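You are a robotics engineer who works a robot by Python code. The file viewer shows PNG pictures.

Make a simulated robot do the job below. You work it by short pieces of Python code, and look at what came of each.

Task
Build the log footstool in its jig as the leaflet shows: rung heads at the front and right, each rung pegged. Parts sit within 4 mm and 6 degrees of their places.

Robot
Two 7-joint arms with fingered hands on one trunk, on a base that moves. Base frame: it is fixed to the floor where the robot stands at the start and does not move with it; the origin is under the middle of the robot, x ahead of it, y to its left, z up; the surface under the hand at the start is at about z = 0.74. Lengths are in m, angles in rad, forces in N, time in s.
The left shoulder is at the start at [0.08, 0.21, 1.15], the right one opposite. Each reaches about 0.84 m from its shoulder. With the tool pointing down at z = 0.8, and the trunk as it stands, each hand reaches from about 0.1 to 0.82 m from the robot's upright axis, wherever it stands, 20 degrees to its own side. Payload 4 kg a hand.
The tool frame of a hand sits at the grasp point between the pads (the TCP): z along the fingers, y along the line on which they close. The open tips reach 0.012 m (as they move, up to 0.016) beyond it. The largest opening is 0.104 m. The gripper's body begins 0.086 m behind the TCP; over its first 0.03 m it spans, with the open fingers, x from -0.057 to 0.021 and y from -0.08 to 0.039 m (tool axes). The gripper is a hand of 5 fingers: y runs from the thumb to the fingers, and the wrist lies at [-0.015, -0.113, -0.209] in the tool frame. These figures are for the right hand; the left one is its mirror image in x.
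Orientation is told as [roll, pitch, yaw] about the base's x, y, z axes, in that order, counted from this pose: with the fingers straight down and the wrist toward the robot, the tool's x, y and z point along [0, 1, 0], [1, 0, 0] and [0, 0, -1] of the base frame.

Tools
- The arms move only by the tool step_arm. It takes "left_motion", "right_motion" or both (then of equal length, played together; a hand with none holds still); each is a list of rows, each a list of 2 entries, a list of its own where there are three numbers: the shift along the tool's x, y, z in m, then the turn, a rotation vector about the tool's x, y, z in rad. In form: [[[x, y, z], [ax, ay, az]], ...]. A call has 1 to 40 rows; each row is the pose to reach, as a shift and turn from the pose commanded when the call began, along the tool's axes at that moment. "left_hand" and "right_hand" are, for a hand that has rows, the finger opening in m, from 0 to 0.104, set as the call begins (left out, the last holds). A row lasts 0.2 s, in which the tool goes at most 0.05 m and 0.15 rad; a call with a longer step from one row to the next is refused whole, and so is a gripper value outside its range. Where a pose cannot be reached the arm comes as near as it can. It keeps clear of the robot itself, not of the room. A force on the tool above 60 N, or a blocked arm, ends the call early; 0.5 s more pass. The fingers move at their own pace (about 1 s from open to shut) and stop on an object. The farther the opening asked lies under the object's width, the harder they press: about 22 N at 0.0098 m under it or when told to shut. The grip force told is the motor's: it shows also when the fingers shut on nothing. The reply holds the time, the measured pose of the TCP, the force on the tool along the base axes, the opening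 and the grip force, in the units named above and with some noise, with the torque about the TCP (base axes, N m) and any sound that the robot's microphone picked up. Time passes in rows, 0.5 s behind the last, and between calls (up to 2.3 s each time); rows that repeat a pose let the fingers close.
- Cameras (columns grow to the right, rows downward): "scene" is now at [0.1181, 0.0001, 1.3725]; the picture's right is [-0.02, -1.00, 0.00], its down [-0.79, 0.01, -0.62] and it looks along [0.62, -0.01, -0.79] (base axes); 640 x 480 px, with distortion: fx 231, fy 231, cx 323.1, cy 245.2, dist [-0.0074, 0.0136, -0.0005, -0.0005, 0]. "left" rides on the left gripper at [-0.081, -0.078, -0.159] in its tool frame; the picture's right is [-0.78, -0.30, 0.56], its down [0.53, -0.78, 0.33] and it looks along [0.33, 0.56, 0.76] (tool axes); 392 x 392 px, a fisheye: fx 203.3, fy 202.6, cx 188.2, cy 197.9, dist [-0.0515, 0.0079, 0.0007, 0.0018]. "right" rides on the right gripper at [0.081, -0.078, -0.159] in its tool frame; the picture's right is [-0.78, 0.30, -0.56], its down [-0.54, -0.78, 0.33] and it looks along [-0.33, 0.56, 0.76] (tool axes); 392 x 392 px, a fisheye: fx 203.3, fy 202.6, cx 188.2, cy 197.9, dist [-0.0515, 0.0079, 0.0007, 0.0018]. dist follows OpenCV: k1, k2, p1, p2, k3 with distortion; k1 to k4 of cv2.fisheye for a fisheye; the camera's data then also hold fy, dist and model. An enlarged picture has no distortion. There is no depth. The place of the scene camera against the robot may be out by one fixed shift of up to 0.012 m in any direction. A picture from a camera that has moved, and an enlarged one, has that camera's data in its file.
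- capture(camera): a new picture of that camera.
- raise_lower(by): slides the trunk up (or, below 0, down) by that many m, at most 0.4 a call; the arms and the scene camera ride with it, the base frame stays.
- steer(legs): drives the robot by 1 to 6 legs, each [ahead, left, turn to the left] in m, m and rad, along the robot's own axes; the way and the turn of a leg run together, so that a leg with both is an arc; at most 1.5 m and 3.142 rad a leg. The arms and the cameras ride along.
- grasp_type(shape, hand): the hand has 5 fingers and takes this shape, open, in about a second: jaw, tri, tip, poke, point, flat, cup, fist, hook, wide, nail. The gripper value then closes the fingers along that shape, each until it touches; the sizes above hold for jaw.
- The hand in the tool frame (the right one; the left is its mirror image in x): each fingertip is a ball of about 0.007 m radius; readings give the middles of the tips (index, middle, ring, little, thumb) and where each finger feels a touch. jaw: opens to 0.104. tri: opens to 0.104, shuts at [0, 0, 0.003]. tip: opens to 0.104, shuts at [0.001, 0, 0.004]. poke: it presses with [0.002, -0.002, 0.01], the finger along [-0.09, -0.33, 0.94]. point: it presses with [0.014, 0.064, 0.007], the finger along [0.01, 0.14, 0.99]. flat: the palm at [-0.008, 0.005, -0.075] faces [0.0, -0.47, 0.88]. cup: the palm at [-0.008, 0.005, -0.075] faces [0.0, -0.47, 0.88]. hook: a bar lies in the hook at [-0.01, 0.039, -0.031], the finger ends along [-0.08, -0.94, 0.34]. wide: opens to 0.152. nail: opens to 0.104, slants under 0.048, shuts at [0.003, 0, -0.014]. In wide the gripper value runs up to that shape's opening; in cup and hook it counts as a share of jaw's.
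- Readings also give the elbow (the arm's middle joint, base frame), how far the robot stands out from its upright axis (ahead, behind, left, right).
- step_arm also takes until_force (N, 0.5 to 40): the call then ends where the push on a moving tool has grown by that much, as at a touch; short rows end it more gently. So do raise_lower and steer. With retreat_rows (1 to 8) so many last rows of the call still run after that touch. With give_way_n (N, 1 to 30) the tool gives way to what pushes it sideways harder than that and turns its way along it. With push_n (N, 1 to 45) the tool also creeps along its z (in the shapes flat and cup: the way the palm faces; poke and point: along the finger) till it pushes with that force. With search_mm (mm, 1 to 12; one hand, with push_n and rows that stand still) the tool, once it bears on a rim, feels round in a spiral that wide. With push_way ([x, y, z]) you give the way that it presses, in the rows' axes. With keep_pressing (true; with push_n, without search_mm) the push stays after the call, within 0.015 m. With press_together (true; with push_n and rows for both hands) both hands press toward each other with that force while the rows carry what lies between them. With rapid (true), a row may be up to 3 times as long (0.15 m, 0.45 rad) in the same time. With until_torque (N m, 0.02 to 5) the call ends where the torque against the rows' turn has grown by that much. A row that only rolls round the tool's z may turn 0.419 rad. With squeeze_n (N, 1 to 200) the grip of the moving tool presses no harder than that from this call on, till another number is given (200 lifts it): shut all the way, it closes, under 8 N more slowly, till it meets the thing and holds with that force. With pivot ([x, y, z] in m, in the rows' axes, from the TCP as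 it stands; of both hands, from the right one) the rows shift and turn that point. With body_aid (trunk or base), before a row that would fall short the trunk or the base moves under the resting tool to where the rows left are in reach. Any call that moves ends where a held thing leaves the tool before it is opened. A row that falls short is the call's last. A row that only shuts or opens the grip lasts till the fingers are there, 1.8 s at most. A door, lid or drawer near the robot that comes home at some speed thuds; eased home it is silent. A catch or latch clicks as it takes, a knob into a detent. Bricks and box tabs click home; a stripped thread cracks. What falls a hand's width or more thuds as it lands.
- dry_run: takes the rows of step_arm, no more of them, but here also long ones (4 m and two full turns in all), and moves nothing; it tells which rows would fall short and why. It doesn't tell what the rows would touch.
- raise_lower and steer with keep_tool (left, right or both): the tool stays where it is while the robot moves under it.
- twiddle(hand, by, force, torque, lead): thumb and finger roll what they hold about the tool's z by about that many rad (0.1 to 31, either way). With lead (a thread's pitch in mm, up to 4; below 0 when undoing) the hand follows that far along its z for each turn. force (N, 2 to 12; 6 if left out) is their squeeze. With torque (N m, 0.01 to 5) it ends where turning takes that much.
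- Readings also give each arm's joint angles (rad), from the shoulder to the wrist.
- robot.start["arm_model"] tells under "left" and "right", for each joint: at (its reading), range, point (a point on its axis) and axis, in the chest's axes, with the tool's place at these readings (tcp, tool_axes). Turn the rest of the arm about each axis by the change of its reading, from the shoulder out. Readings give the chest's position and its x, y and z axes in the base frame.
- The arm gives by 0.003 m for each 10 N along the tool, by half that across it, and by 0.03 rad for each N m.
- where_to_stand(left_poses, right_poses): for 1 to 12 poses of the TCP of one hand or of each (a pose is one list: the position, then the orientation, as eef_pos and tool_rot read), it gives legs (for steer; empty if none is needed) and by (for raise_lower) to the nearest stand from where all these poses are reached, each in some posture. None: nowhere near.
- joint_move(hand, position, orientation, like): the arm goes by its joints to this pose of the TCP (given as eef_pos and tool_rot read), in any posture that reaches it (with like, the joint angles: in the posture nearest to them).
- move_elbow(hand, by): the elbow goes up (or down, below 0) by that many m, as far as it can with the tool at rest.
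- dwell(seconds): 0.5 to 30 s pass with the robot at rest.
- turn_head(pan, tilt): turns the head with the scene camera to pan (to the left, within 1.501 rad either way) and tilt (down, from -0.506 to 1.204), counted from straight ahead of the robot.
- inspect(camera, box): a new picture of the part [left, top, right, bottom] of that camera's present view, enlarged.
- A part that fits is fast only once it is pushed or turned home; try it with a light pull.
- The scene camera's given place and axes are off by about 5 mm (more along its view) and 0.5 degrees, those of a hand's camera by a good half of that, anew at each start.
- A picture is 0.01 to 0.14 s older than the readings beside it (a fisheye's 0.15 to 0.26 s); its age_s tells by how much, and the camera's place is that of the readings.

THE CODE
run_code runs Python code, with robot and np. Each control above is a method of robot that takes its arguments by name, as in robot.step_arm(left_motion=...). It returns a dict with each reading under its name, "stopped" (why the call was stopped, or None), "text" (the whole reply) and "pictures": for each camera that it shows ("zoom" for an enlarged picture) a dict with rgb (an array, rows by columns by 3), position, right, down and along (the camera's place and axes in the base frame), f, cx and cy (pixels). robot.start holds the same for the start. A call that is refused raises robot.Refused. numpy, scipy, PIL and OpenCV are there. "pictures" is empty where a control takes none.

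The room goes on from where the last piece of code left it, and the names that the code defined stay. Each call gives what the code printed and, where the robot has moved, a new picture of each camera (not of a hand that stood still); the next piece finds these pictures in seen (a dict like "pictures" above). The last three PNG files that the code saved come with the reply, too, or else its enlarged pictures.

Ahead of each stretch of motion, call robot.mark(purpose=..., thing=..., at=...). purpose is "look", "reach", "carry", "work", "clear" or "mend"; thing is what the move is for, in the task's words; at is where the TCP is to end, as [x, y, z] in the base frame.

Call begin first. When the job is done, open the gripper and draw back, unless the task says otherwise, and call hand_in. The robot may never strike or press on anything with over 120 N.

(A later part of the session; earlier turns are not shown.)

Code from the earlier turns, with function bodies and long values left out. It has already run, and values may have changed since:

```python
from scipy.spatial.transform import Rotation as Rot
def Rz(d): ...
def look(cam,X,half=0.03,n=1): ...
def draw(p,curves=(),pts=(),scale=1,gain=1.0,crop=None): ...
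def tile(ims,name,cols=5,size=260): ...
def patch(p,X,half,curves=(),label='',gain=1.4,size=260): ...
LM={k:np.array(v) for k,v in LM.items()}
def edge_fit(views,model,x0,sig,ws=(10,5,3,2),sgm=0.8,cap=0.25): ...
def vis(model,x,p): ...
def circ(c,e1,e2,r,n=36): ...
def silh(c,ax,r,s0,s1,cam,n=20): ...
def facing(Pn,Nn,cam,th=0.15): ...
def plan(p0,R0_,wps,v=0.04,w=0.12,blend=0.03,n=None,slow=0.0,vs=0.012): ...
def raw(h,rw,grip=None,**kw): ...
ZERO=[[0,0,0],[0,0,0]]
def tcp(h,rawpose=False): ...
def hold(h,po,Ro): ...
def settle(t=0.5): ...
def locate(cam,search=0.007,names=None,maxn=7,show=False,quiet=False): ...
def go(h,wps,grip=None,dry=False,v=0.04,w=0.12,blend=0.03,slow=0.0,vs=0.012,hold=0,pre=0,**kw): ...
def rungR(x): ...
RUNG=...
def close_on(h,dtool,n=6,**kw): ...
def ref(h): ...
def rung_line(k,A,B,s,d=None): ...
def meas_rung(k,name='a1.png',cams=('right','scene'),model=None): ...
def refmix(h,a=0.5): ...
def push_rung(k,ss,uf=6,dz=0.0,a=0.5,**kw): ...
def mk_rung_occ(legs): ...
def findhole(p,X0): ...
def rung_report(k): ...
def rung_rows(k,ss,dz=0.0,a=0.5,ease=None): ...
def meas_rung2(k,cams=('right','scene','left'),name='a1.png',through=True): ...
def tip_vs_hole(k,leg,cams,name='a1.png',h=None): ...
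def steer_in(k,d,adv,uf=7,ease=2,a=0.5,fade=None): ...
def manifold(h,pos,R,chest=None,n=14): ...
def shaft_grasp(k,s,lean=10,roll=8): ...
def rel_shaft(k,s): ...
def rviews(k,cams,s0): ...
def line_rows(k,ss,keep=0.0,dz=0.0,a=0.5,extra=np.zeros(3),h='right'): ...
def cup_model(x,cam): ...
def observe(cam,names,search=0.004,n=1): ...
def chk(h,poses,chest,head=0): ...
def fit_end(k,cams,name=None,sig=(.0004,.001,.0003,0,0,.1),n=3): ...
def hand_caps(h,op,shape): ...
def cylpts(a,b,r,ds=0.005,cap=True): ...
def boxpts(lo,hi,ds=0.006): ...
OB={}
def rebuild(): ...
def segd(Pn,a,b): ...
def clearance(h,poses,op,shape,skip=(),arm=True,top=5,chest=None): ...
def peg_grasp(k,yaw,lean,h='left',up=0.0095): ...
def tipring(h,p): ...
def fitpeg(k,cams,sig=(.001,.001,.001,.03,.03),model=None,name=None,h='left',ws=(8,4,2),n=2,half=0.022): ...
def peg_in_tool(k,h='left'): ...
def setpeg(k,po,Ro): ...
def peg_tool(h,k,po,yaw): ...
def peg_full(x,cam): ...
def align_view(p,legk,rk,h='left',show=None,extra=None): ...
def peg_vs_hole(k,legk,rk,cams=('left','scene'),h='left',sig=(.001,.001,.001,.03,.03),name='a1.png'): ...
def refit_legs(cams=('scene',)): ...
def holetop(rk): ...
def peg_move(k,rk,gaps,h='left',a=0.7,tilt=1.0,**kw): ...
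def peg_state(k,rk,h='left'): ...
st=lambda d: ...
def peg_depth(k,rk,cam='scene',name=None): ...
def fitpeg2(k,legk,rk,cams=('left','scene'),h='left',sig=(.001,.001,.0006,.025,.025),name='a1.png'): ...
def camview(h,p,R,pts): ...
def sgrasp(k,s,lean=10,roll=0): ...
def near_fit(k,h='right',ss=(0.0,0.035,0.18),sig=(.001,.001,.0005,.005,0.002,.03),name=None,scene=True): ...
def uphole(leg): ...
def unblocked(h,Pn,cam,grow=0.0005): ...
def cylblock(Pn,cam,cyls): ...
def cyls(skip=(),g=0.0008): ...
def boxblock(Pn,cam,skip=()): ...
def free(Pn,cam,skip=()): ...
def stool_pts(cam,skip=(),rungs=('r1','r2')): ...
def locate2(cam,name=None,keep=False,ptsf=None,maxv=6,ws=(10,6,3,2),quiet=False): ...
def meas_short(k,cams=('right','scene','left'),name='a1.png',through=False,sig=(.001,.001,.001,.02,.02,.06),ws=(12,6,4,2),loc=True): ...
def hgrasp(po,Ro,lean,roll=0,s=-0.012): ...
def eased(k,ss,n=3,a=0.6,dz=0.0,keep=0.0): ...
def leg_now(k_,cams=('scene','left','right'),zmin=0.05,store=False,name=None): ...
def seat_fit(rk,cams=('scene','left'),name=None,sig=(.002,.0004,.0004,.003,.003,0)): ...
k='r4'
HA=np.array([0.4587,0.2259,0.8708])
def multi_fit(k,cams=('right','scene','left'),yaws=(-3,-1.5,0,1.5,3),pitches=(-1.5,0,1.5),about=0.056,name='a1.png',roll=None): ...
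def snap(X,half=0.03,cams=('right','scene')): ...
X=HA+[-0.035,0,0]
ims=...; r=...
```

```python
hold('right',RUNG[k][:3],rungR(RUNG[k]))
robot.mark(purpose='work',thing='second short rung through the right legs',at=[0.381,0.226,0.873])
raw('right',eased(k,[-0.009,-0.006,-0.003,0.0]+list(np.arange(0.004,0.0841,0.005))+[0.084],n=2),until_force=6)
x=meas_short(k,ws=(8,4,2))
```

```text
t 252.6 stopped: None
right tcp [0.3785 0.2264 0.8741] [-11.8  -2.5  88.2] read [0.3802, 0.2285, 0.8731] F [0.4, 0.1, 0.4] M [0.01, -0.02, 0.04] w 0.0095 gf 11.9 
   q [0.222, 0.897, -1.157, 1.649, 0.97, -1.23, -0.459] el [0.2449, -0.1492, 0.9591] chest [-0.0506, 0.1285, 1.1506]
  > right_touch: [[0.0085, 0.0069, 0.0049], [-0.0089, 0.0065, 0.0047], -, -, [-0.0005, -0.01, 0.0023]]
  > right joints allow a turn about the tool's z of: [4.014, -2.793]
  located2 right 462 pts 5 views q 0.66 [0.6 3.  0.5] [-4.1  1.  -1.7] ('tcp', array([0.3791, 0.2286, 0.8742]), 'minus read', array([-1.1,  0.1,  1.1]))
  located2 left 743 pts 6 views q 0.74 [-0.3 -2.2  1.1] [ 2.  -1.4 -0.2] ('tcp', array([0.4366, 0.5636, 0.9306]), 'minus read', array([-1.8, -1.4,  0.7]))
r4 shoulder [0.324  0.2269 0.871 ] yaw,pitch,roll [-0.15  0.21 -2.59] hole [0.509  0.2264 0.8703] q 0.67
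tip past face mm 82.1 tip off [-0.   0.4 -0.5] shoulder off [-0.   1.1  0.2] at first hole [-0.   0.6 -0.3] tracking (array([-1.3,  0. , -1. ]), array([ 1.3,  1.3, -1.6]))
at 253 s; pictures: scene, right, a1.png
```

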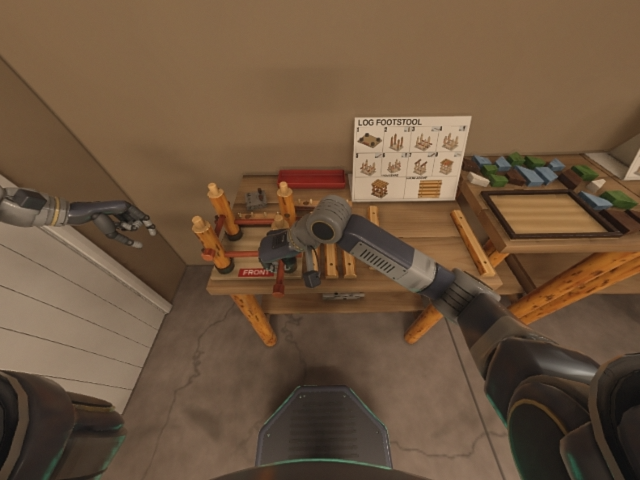

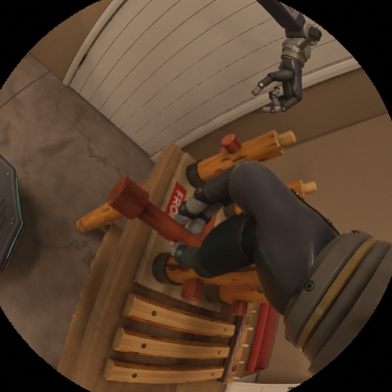

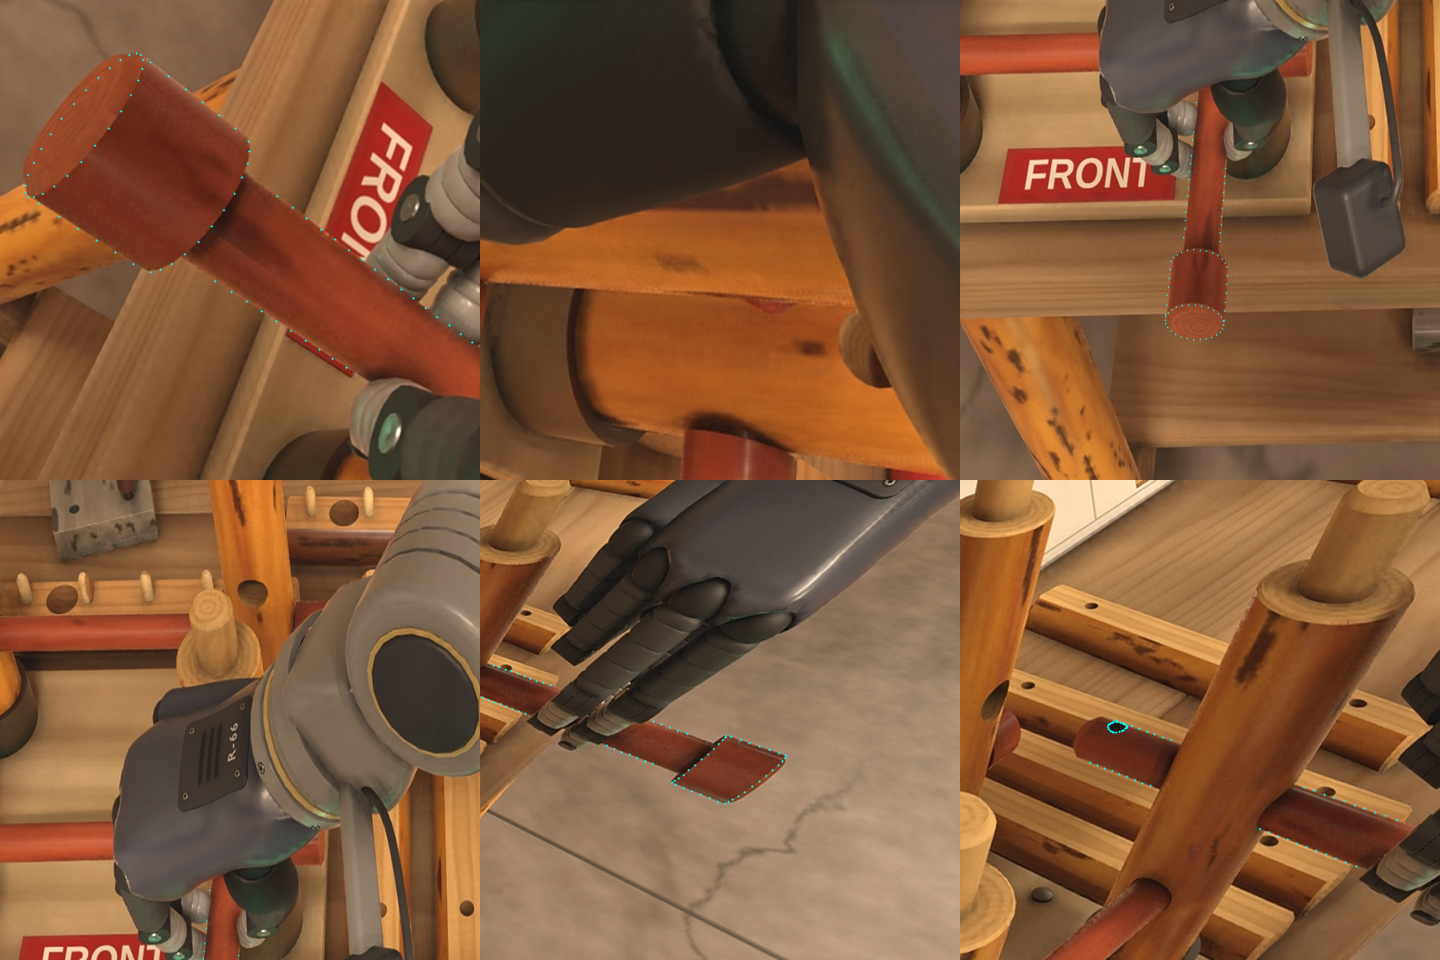

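```python
x=RUNG[k]; po=x[:3]+[0.0008,0,0]; po[1]=0.2263; po[2]=0.8655
ph,Rh=hgrasp(po,Rz(0.0),45,0,-0.013); rebuild(); p0,Rn=ref('right')
ps=plan(p0,Rn,[(ph,Rh)]); clearance('right',ps,0.044,'tri',top=3); go('right',[(ph,Rh)],dry=True)
robot.mark(purpose='reach',thing='head of the second short rung',at=list(map(float,ph)))
go('right',[(ph,Rh)],grip=0.044,pre=2,hold=2)
RUNG[k][:3]=po; RUNG[k][3:5]=[0.0,-0.04]
x=meas_short(k,through=None,ws=(10,6,4,2)); d=rel_shaft(k,-0.013)
```

```text
clear: [('r4', 8, 'thumbtip', 5), ('leg4', 22, 'curl3', 0), ('r2', 70, 'tip1', 0)] of 8 ('q', array([ 0.35,  0.63, -1.65,  2.06,  0.02, -1.2 , -0.26]), 'el', array([ 0.19, -0.16,  0.91]))
8 rows; every row is in reach
t 256.2 stopped: None
right tcp [0.3092 0.2261 0.8679] [-45.   -0.4  90.2] read [0.3098, 0.228, 0.867] F [-0.6, -0.5, -0.2] M [0.03, 0.02, 0.0] w 0.0429 gf 0.0 
   q [0.37, 0.613, -1.651, 2.066, 0.009, -1.182, -0.272] el [0.1823, -0.1646, 0.9073] chest [-0.0512, 0.1285, 1.1505]
  > right joints allow a turn about the tool's z of: [2.094, -4.014]
  located2 right 454 pts 4 views q 0.66 [0.9 2.1 1.2] [-2.8  2.2 -2. ] ('tcp', array([0.3101, 0.2277, 0.8685]), 'minus read', array([ 0.3, -0.3,  1.5]))
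  located2 left 724 pts 6 views q 0.74 [-0.1 -2.3  1.4] [ 2.4 -1.8 -0.6] ('tcp', array([0.4368, 0.5636, 0.9309]), 'minus read', array([-1.5, -1.4,  0.9]))
r4 shoulder [0.3247 0.2268 0.865 ] yaw,pitch,roll [-0.74 -2.17 -1.52] hole [0.5096 0.2244 0.872 ] q 0.83
tip past face mm 82.7 tip off [ 0.  -1.7  1.6] shoulder off [-0.   1.  -5.8] at first hole [ 0.  -0.9 -0.7] tracking (array([-0.6,  1.3,  0.2]), array([3.7, 0. , 2.9]))
tips (along,left,up) mm [[-5.5, 29.4, -4.5], [7.6, 29.9, 7.3], [2.2, -28.6, 2.2]]
at 256 s; pictures: scene, right, a1.png
```

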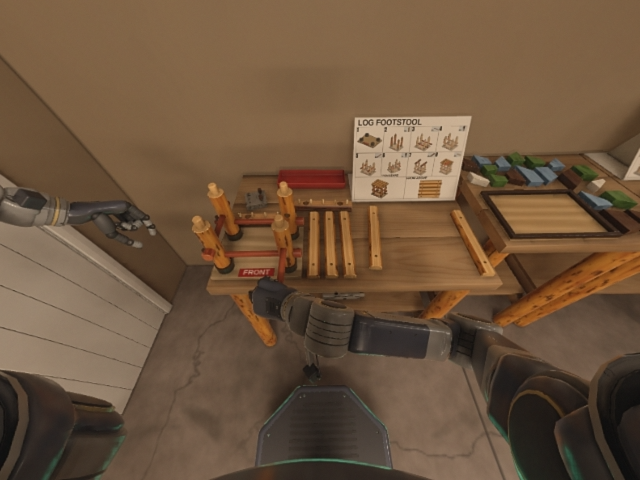

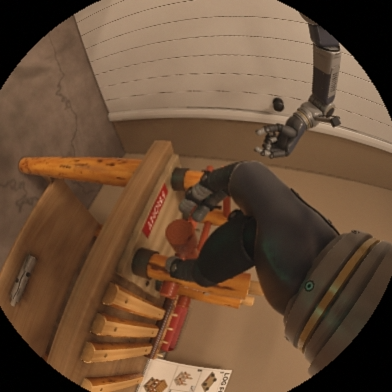

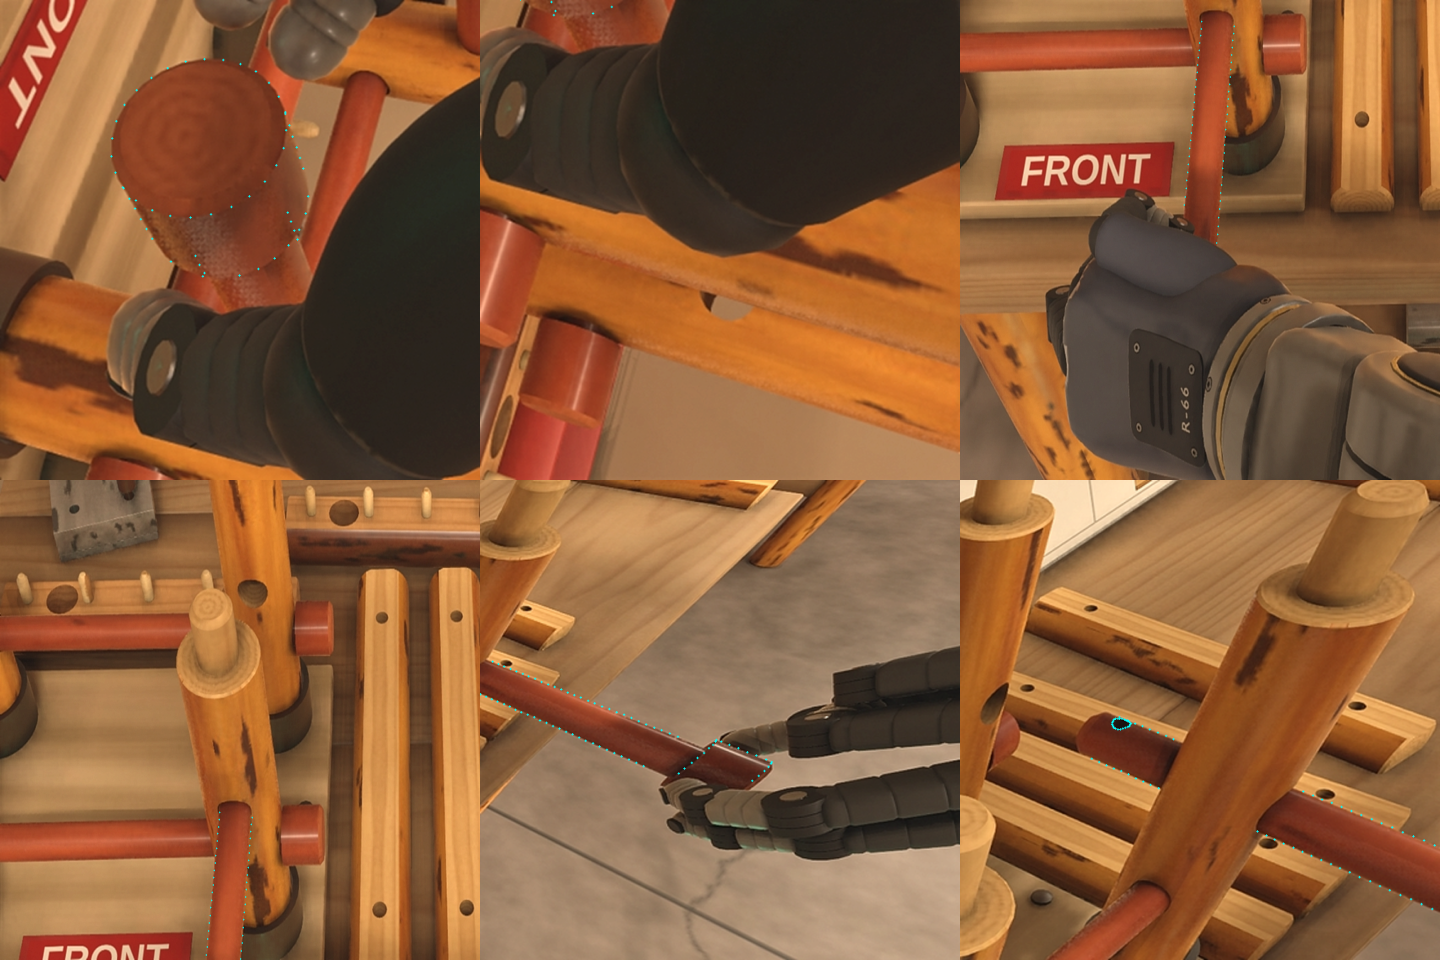

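```python
pc,Rc=tcp('right'); close_on('right',Rc.T@np.array([-0.0008,-0.0002,-0.001]),n=3,squeeze_n=18)
x=meas_short(k,through=None,ws=(8,4,2)); d=rel_shaft(k,-0.013)
```

```text
t 257.3 stopped: None
right tcp [0.3091 0.2259 0.8661] [-44.9  -0.3  90.2] read [0.3103, 0.2261, 0.8662] F [0.0, -1.0, -0.7] M [0.0, 0.0, 0.0] w 0.0208 gf 9.8 
   q [0.379, 0.611, -1.66, 2.066, 0.007, -1.178, -0.274] el [0.1804, -0.1686, 0.906] chest [-0.0513, 0.1285, 1.1505]
  > right_touch: [[0.0067, 0.012, 0.0016], [-0.0082, 0.0134, 0.0048], -, -, [-0.0001, -0.0136, 0.0041]]
  > right joints allow a turn about the tool's z of: [2.094, -4.014]
  located2 right 452 pts 4 views q 0.66 [0.4 1.1 0.6] [-1.7 -0.2 -2.8] ('tcp', array([0.3097, 0.2265, 0.8666]), 'minus read', array([-0.6,  0.4,  0.4]))
  located2 left 729 pts 6 views q 0.74 [-0.2 -2.3  1.1] [ 2.3 -1.7 -0.6] ('tcp', array([0.4366, 0.5636, 0.9307]), 'minus read', array([-1.6, -1.4,  0.7]))
r4 shoulder [0.3247 0.2262 0.8648] yaw,pitch,roll [-0.62 -2.21 -1.82] hole [0.5095 0.2242 0.8719] q 0.79
tip past face mm 82.6 tip off [ 0.  -1.8  1.5] shoulder off [-0.   0.4 -6. ] at first hole [ 0.  -1.1 -0.8] tracking (array([ 0.5, -0.4,  0.4]), array([3.2, 2.1, 1.4]))
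tips (along,left,up) mm [[-6.2, 16.7, -6.7], [6.8, 19.3, 5.1], [1.7, -21.1, -0.1]]
at 257 s; pictures: scene, right, a1.png
```

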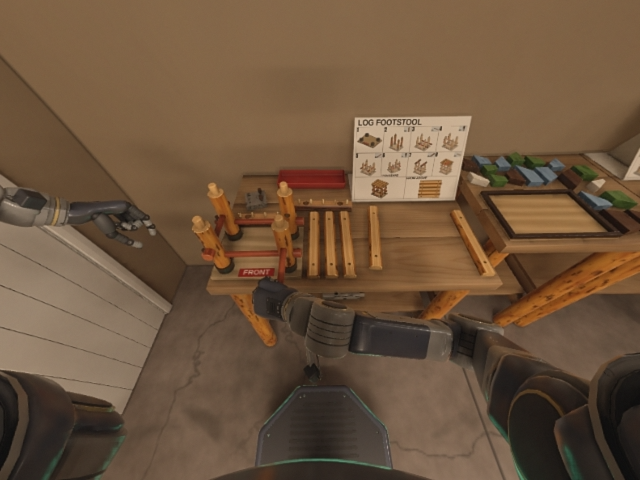

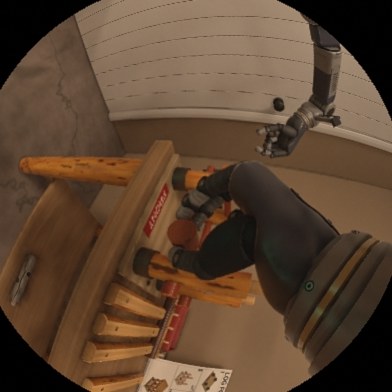

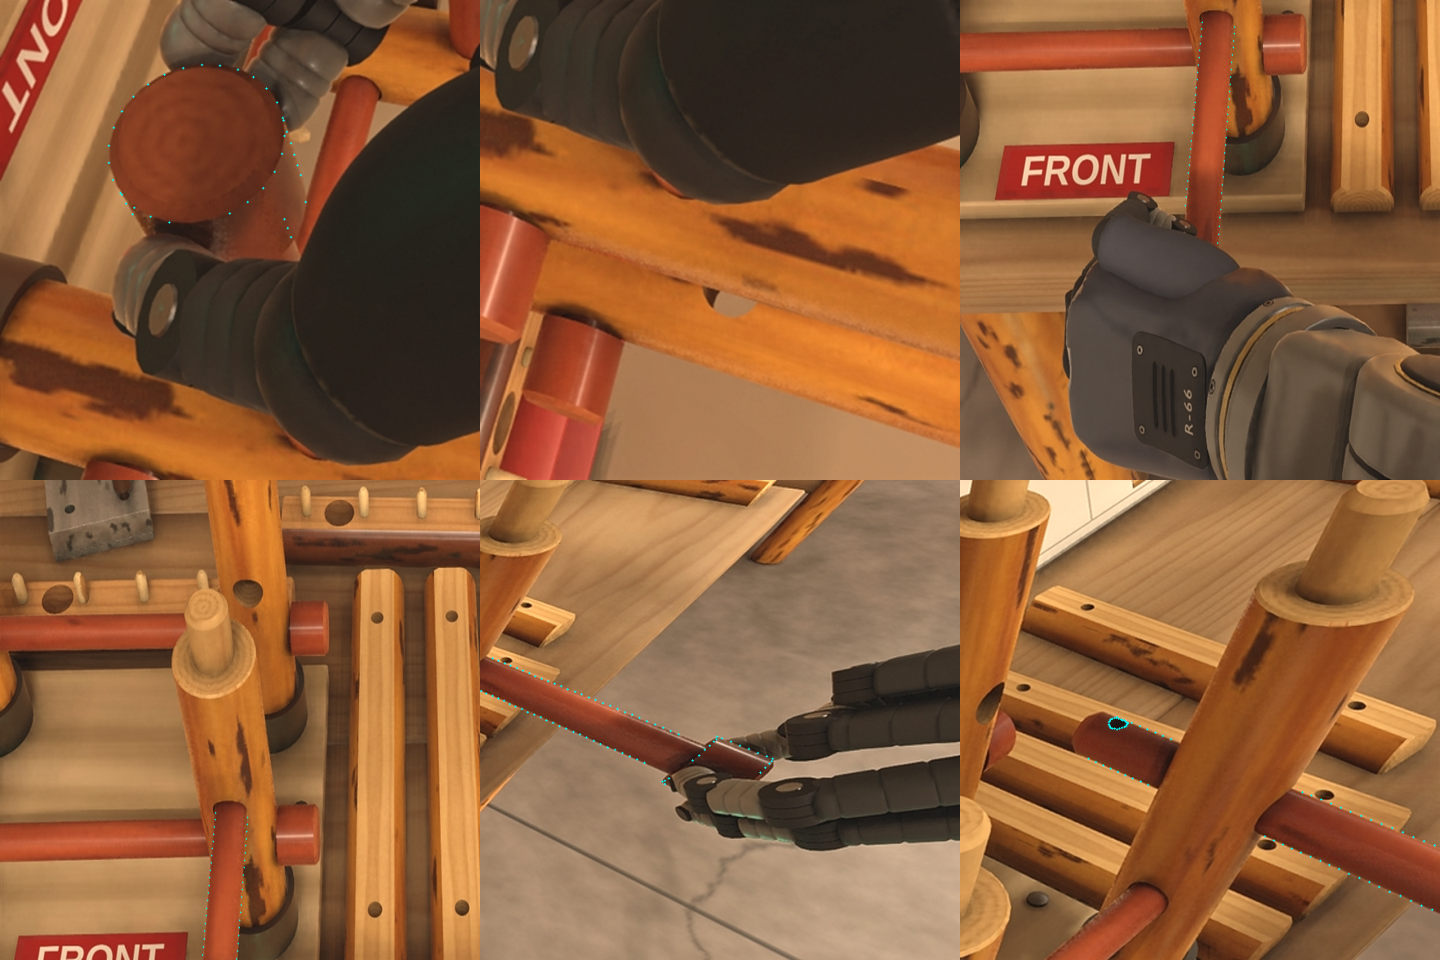

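```python
HA=np.array([0.4587,0.2256,0.8706]); HB=np.array([0.5906,0.2258,0.8706])
hold('right',RUNG[k][:3],rungR(RUNG[k]))
robot.mark(purpose='work',thing='second short rung through the right legs',at=[0.421,0.226,0.871])
raw('right',eased(k,list(np.arange(0.085,0.1291,0.005))+[0.129]*3,n=3,dz=-0.0005,keep=-0.8),until_force=7)
x=meas_short(k,through=True,ws=(8,4,2))
```

```text
t 259.9 stopped: None
right tcp [0.3555 0.2237 0.8716] [-42.6  -1.5  90.7] read [0.3565, 0.2256, 0.8712] F [-1.0, 0.0, 0.3] M [0.02, 0.0, 0.04] w 0.0203 gf 18.4 
   q [0.377, 0.712, -1.527, 1.972, 0.23, -1.082, -0.354] el [0.199, -0.1728, 0.9212] chest [-0.0511, 0.1285, 1.1505]
  > right_touch: [[0.007, 0.0133, 0.0017], [-0.0086, 0.0141, 0.0046], -, -, [0.0001, -0.0141, 0.0024]]
  > right joints allow a turn about the tool's z of: [1.571, -3.84]
  located2 right 473 pts 6 views q 0.67 [-0.   2.9  1. ] [-3.1 -0.4 -3.4] ('tcp', array([0.3558, 0.2258, 0.8724]), 'minus read', array([-0.7,  0.2,  1.2]))
  located2 left 730 pts 6 views q 0.71 [-0.5 -2.1  1.3] [ 3.2 -2.7 -1.5] ('tcp', array([0.4366, 0.5639, 0.931 ]), 'minus read', array([-1.7, -1.1,  1. ]))
r4 shoulder [0.37   0.2261 0.871 ] yaw,pitch,roll [-0.48  0.58  2.6 ] hole [0.555  0.2245 0.8691] q 0.79
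tip past face mm 128.1 tip off [ 0.  -1.3 -1.6] shoulder off [-0.   0.6  0.4] at first hole [ 0.  -0.3 -0.5] tracking (array([ 0.2,  0.3, -0.7]), array([ 0.9, -0.5, -3. ]))
at 260 s; pictures: scene, right, a1.png
```

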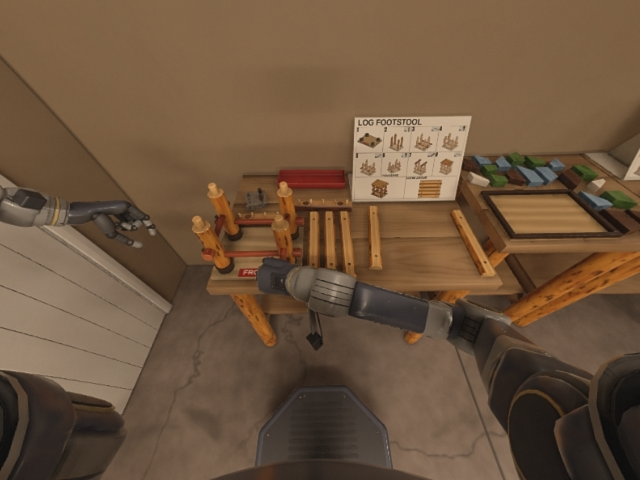

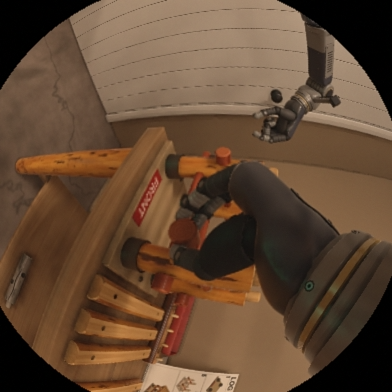

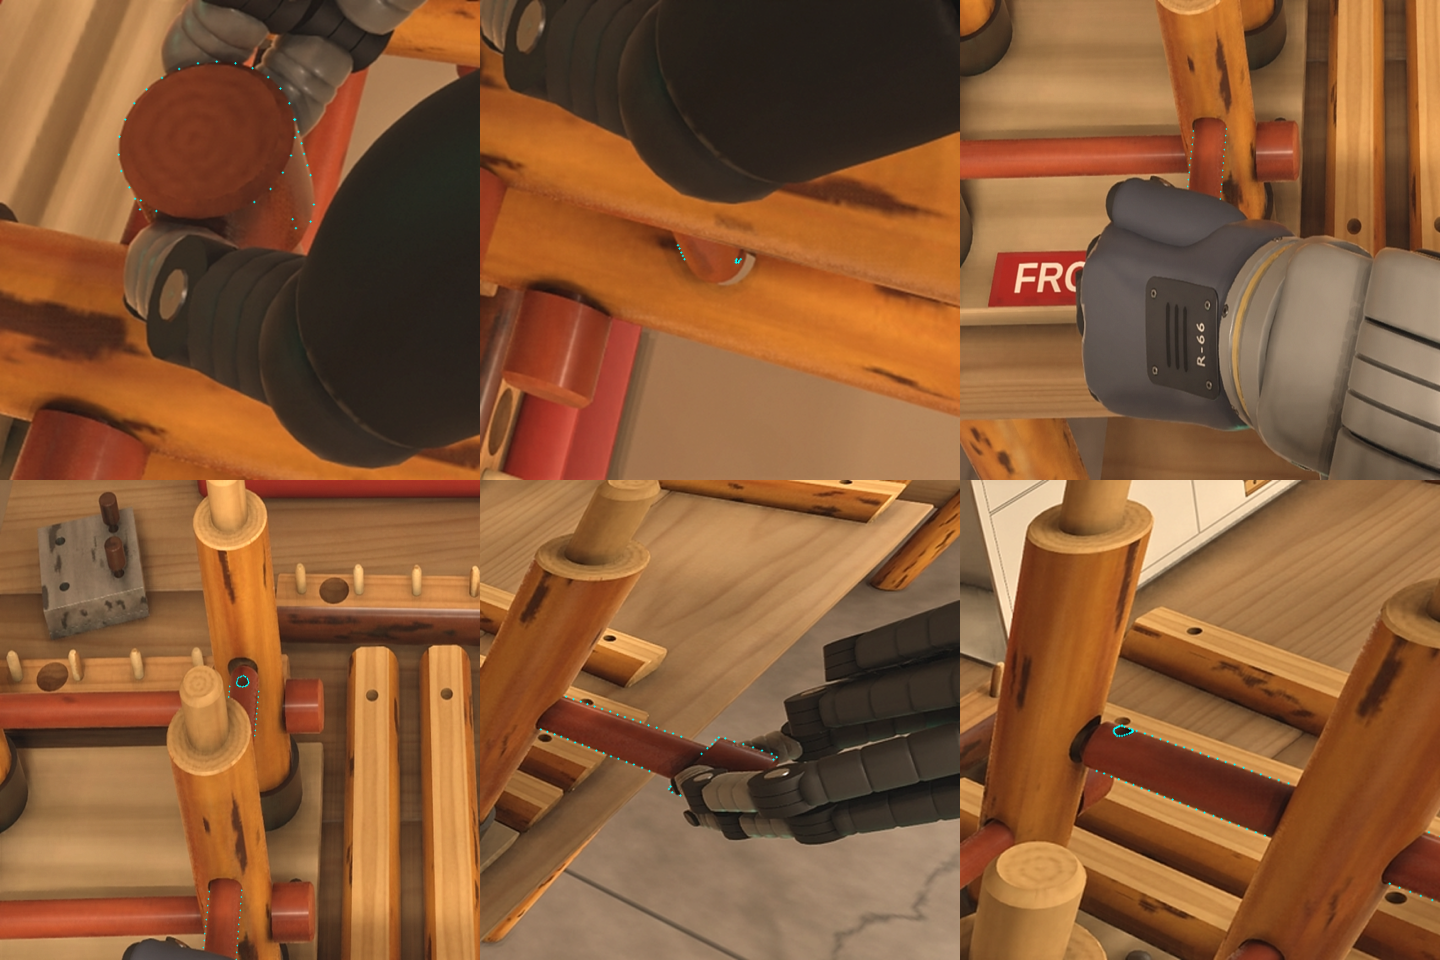

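```python
hold('right',RUNG[k][:3],rungR(RUNG[k]))
raw('right',eased(k,[0.1295,0.132,0.136,0.14]+list(np.arange(0.144,0.193,0.005))+[0.1925,0.195,0.1965,0.1975,0.1975],n=2,dz=-0.0003,keep=0.5),until_force=7)
x=meas_short(k,through=True,ws=(8,4,2),sig=(.001,.001,.001,.02,.02,0))
for k_ in ('leg4','leg3'): leg_now(k_,('scene','left'))
```

```text
t 264.1 stopped: None
right tcp [0.4244 0.2236 0.8726] [-43.1   0.5  91.3] read [0.4253, 0.2254, 0.8714] F [-2.2, 1.2, 1.6] M [-0.04, -0.05, -0.02] w 0.0207 gf 17.9 
   q [0.319, 0.846, -1.414, 1.768, 0.429, -0.97, -0.475] el [0.2321, -0.1731, 0.951] chest [-0.0513, 0.1283, 1.1505]
  > right_touch: [[0.0079, 0.0128, 0.0023], [-0.0091, 0.0135, 0.0036], -, -, [0.0006, -0.013, 0.0022]]
  > right joints allow a turn about the tool's z of: [3.84, -3.491]
  located2 right 523 pts 6 views q 0.51 [-0.6  3.  -1.9] [ 0.2 -2.5 -5.3] ('tcp', array([0.4244, 0.2257, 0.8712]), 'minus read', array([-0.9,  0.3, -0.2]))
  located2 left 701 pts 6 views q 0.64 [-0.3 -2.2  1.6] [ 3.9 -2.2 -1.7] ('tcp', array([0.4364, 0.5637, 0.9313]), 'minus read', array([-1.7, -1.2,  1.1]))
r4 shoulder [0.4391 0.2263 0.87  ] yaw,pitch,roll [-0.04  0.15  0.85] hole [0.6241 0.2262 0.8695] q 0.86
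tip past face mm 197.2 tip off [-0.   0.3 -1.1] shoulder off [-0.   0.7 -0.6] at first hole [-0.   0.7 -0.6] tracking (array([-0.5,  0.3,  0.5]), array([4.3, 4.1, 1.2]))
leg4 base-cup [-0.1  0.5] z 0.7582 tilt [-0.15  1.01] top-cup [3.7 1. ] 0.75
leg3 base-cup [0.1 0.5] z 0.758 tilt [-0.02 -0.24] top-cup [-0.8  0.6] 0.84
at 264 s; pictures: scene, right, a1.png
```

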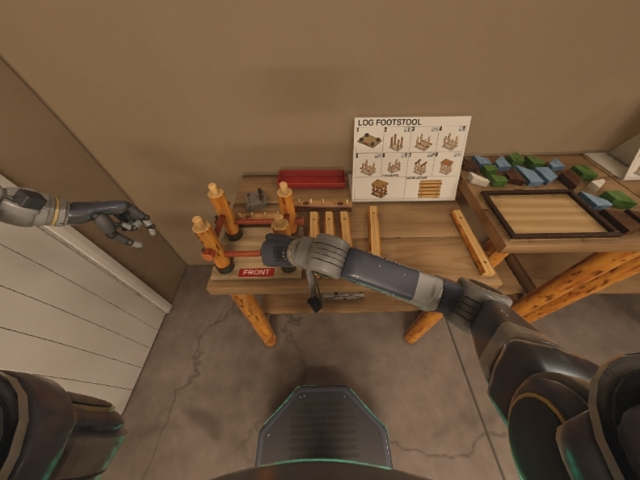

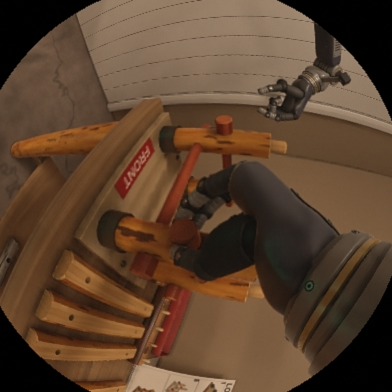

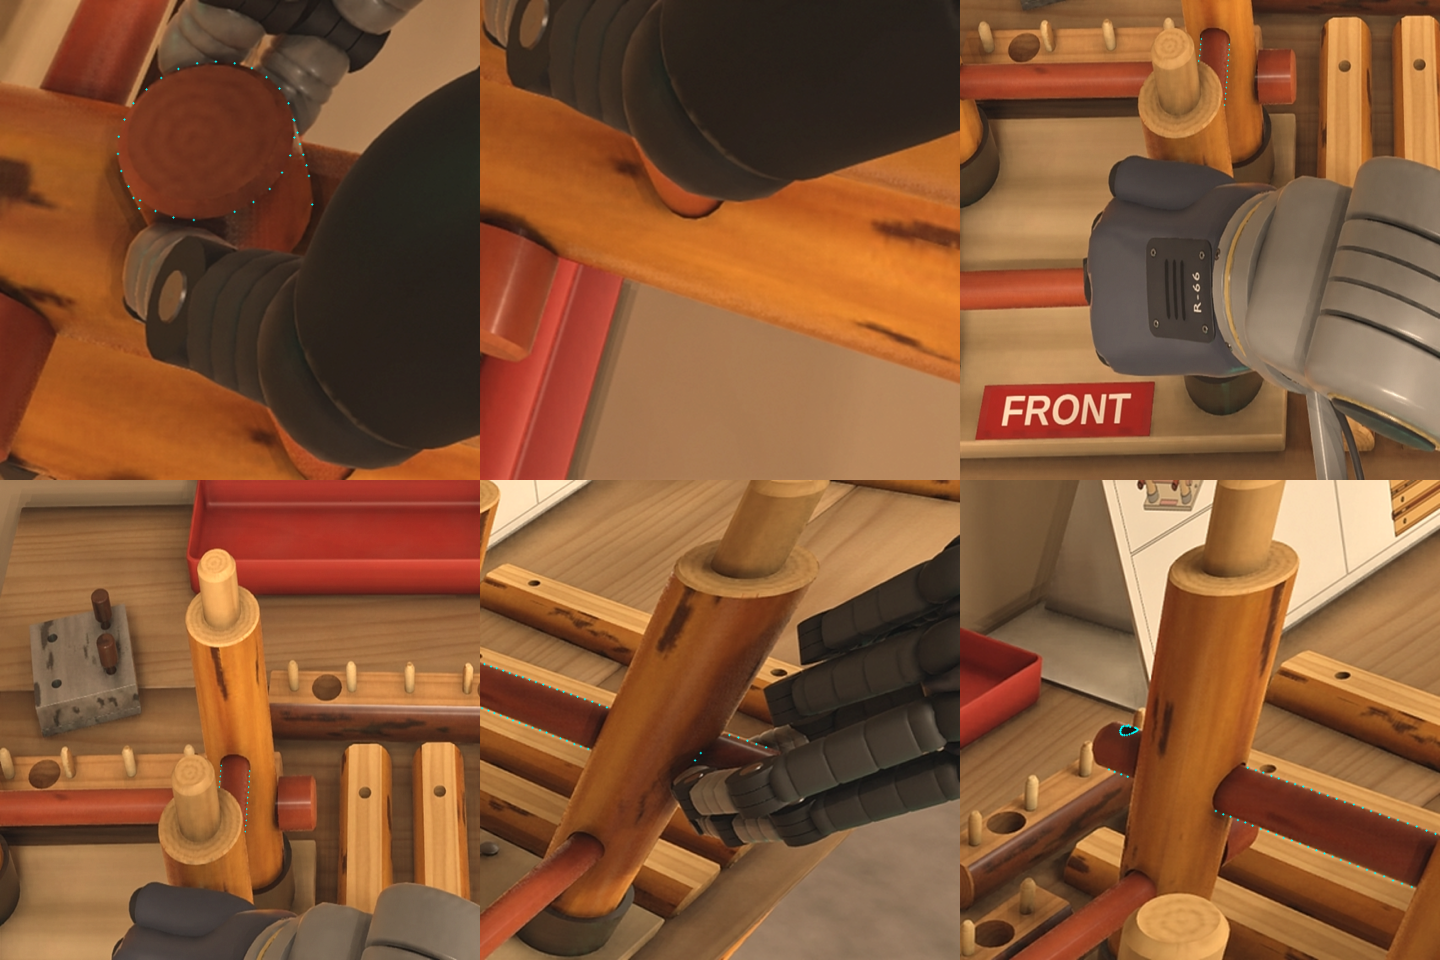

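```python
RUNG['r4'][:6]=[0.4369,0.2259,0.8700,0,0,0]
locate('scene')
ims=[]
for c_,X,hf in (('left',[0.738,0.223,0.76],0.035),('left',[0.67,0.435,0.76],0.035),('scene',[0.42,0.12,0.75],0.05),('scene',[0.42,-0.398,0.75],0.035),('right',[0.42,0.1485,0.75],0.03),('right',[0.42,0.0916,0.75],0.03)):
    p=look(c_,X,hf,n=3)
    if p is not None: ims.append(patch(p,np.array(X),hf,gain=1.6,size=520))
tile(ims,'a1.png',3,520)
print({k_:(v.min(0).round(3),v.max(0).round(3)) for k_,v in OB.items() if k_ in('bear1','bear2','block','tray','table','wall')})
```

```text
located scene ['cFL', 'cBL', 's1b', 's2b', 's3b', 's5f', 'b1L'] [-0.4  0.6 -0.3] [-0.4 -0.7 -0.2] err [0.07 0.12 0.08 0.02 0.12 0.05 0.03]
{'bear1': (array([0.652, 0.216, 0.742]), array([0.686, 0.436, 0.787])), 'bear2': (array([0.718, 0.003, 0.742]), array([0.752, 0.223, 0.787])), 'block': (array([0.738, 0.342, 0.742]), array([0.82 , 0.423, 0.766])), 'tray': (array([0.86 , 0.02 , 0.742]), array([0.95 , 0.33 , 0.775])), 'table': (array([ 0.398, -0.43 ,  0.735]), array([0.97 , 0.472, 0.741])), 'wall': (array([ 0.975, -0.3  ,  0.74 ]), array([0.98, 0.8 , 1.3 ]))}
at 264 s; pictures: a1.png
```

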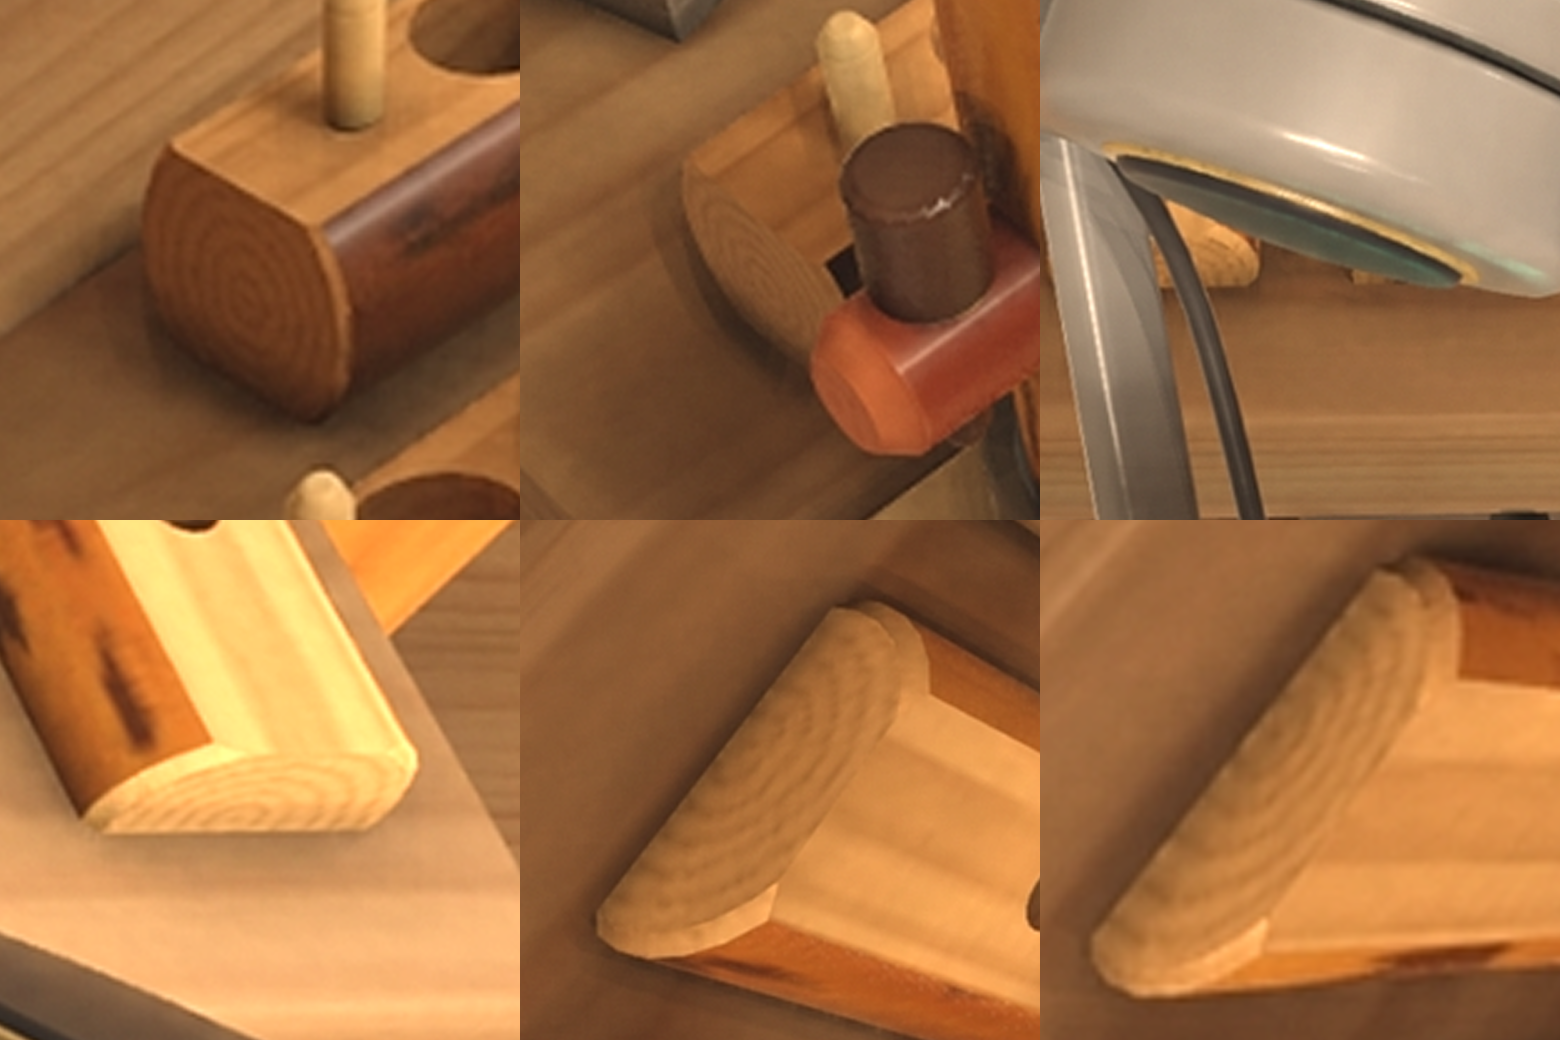

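```python
def logR(x): return Rot.from_euler('ZYX',[x[3],x[4],x[5]]).as_matrix()
def log_model(x,cam):
    # x: middle of the top face, yaw, pitch, roll, 6 half length, 7 log radius, 8 depth of its axis, 9 height, 10 half hole spacing, 11 hole r, 12 dowel pitch, 13 dowel r, 14 dowel height
    b=x[:3];ex,ey,ez=logR(x).T;L,R,dc,H,hs,hr=x[6:12];out=[];v=cam-b;vy,vz,vx=v@ey,v@ez,v@ex
    s=np.linspace(-L+0.006,L-0.006,44); n=len(s); T=np.tile(ex,(n,1)); line=lambda y,z:b+np.outer(s,ex)+y*ey+z*ez
    a1=np.arcsin(min(dc/R,0.99)); a0=np.arcsin(max((dc-H)/R,-0.99)); wt=R*np.cos(a1)
    for sg in (1,-1):
        out.append((line(sg*wt,0),T,np.ones(n)*(vz>0 or sg*vy>0)))
        d=np.hypot(vy,vz+dc); th=np.arctan2(vz+dc,sg*vy)
        if th<-np.pi/2: th+=2*np.pi
        a=th-np.arccos(R/d); ok=a<a1-0.25; ac=min(max(a,a0),a1)
        out.append((line(sg*R*np.cos(ac),R*np.sin(ac)-dc),T,np.ones(n)*ok*0.7))
    for sg in (1,-1):
        c=b+sg*hs*ex; Pn,Tc,D=circ(c,ex,ey,hr,28); out.append((Pn,Tc,np.ones(28)*1.5*(vz>0.02)))
        e=b+sg*(L-0.001)*ex; y=np.linspace(-wt*0.8,wt*0.8,6); seen_=sg*vx>L
        out.append((e+np.outer(y,ey),np.tile(ey,(6,1)),np.ones(6)*(0.0 if seen_ else 0.7)*(vz>0)))
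        wb=R*np.cos(a0); out.append((b+sg*L*ex-H*ez+np.outer(np.linspace(-wb*0.75,wb*0.75,8),ey),np.tile(ey,(8,1)),np.ones(8)*0.7*seen_))
        a=np.linspace(a0+0.1,a1-0.1,7)
        for s2 in (1,-1):
            N=np.outer(s2*np.cos(a),ey)+np.outer(np.sin(a),ez); Pn=e-dc*ez+(R-0.0003)*N; out.append((Pn,np.outer(-s2*np.sin(a),ey)+np.outer(np.cos(a),ez),(1-facing(Pn,N,cam,-0.05))*0.6 if seen_ else facing(Pn,N,cam,0.1)*0.6))
    if len(x)>12:
        for i in range(-2,3):
            c=b+i*x[12]*ex; q=silh(c,ez,x[13],0.002,x[14]-0.005,cam,5); out.append(q)
            w=cam-c; w=w/np.linalg.norm(w); e1=np.cross(ez,w); e1/=np.linalg.norm(e1); e2=np.cross(w,e1); a=np.array([1.2,1.57,1.94])
            out.append((c+(x[14]-0.0025)*ez+0.0025*(np.outer(np.cos(a),e1)+np.outer(np.sin(a),e2)),np.outer(-np.sin(a),e1)+np.outer(np.cos(a),e2),np.ones(3)*0.6))
    return [np.concatenate([o[i] for o in out]) for i in range(3)]
def from_holes(a,b,dims):
    d=LM[b]-LM[a]; return np.r_[(LM[a]+LM[b])/2,np.arctan2(d[1],d[0]),0,0,dims]
BD=np.array([0.11,0.0195,0.015,0.03,0.066,0.0116,0.045,0.004,0.02]); SD=np.array([0.14,0.0205,0.0175,0.0197,0.1,0.0046])
LOGX={'b1':from_holes('b1R','b1L',BD),'b2':from_holes('b2R','b2L',BD)}
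for i in range(1,6): LOGX['s%d'%i]=from_holes('s%df'%i,'s%db'%i,SD)
def boxblock(Pn,cam,skip=()):
    ok=np.ones(len(Pn),bool); d=Pn-cam; L=np.linalg.norm(d,axis=1); d=d/L[:,None]
    for k_,x in LOGX.items():
        if k_ in skip: continue
        Rm=logR(x); o=Rm.T@(cam-x[:3]); dd=d@Rm; dd=np.where(np.abs(dd)<1e-9,1e-9,dd); wt=np.sqrt(max(x[7]**2-x[8]**2,1e-6))
        for lo,hi in (([-x[6],-wt-0.001,-x[9]],[x[6],wt+0.001,0.0005]),([-x[6],-x[7]-0.0003,-x[9]],[x[6],x[7]+0.0003,-x[8]*0.5])):
            t0=(np.array(lo)-o)/dd; t1=(np.array(hi)-o)/dd; a=np.minimum(t0,t1).max(1); b=np.minimum(np.maximum(t0,t1).min(1),L-0.003); ok&=~(b>np.maximum(a,0))
    return ok*1.0
def logviews(k_,cams,n=2,half=0.04,ss=(-0.75,0,0.75)):
    x=LOGX[k_]; ex=logR(x)[:,0]; return [v for v in [look(c_,x[:3]+ex*x[6]*s-[0,0,0.005],half if c_!='scene' else 0.05,n=n) for c_ in cams for s in (ss if c_!='scene' else (-0.55,0.55))] if v is not None]
def fitlog(k_,vs,sig,ws=(8,4,2),name=None,cols=4,size=420,quiet=False):
    cache={}
    def mm(y,cam):
        Pn,T,Wm=log_model(y,cam); key=tuple(cam.round(4))
        if key not in cache: cache[key]=free(Pn,cam,(k_,))
        return Pn,T,Wm*cache[key]
    x0=LOGX[k_]; x,q=edge_fit(vs,mm,x0,list(sig)+[0]*(len(x0)-len(sig)),ws=ws); LOGX[k_]=x
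    if not quiet: print(k_,x[:3],'ypr',np.degrees(x[3:6]).round(2),'q',q,x[6:] if any(sig[6:]) else '')
    if name: tile([draw(p,[vis(mm,x,p)],scale=1.5,gain=1.5) for p in vs],name,min(cols,len(vs)),size)
    return x
locate('left'); locate2('left',keep=True); locate('right')
x=fitlog('b2',logviews('b2',('scene','left')),[.0005,.0005,.0005,.003,0,0,.003,.002,.0005,.0005,.0003,.0003,.001,.0005,.003],ws=(10,6,4,2),name='a1.png',cols=3,size=520)
x=fitlog('s2',logviews('s2',('scene','left','right')),[.0005,.0005,.0005,.003,0,0,.003,.002,.002,.0005,.0003,.0003],ws=(10,6,4,2),name='a2.png')
```

```text
located left ['cFL', 'cBL', 'b2L', 's4b', 's5b'] [-1.5 -1.7 -1.8] [-0.3 -6.1 -0.1] err [0.14 0.51 0.24 0.34 0.26]
    tcp [0.4359 0.5636 0.9283] minus given [-0.4 -1.7 -1.3] minus read [-2.2 -1.3 -1.9] rot-read [-2.9 -5.7  1.8]
  located2 left 688 pts 6 views q 0.65 [-0.3 -2.3  1.5] [ 3.3 -1.5 -0.7] ('tcp', array([0.4363, 0.5636, 0.9312]), 'minus read', array([-1.8, -1.3,  1. ]))
  located right ['cFR', 's1f', 's2f', 's3f', 'cFL', 's1b', 's2b'] [ 0.9  2.  -0.6] [-1.5  0.8 -0.5] err [0.09 0.13 0.07 0.1  0.07 0.11 0.12]
    tcp [0.4253 0.2254 0.8718] minus given [ 0.9  1.9 -0.8] minus read [-0.   0.   0.4] rot-read [-0.8  0.9 -2.1]
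b2 [0.7359 0.1131 0.7709] ypr [87.77  0.    0.  ] q 0.83 [0.1128 0.0208 0.0149 0.0328 0.066  0.0118 0.046  0.0038 0.0198]
code137:6: RuntimeWarning: invalid value encountered in arcsin
  a1=np.arcsin(min(dc/R,0.99)); a0=np.arcsin(max((dc-H)/R,-0.99)); wt=R*np.cos(a1)
s2 [0.5603 0.0915 0.7606] ypr [-0.01  0.    0.  ] q 0.97 [0.1404 0.0204 0.0158 0.0196 0.1    0.0047]
at 264 s; pictures: a1.png, a2.png
```

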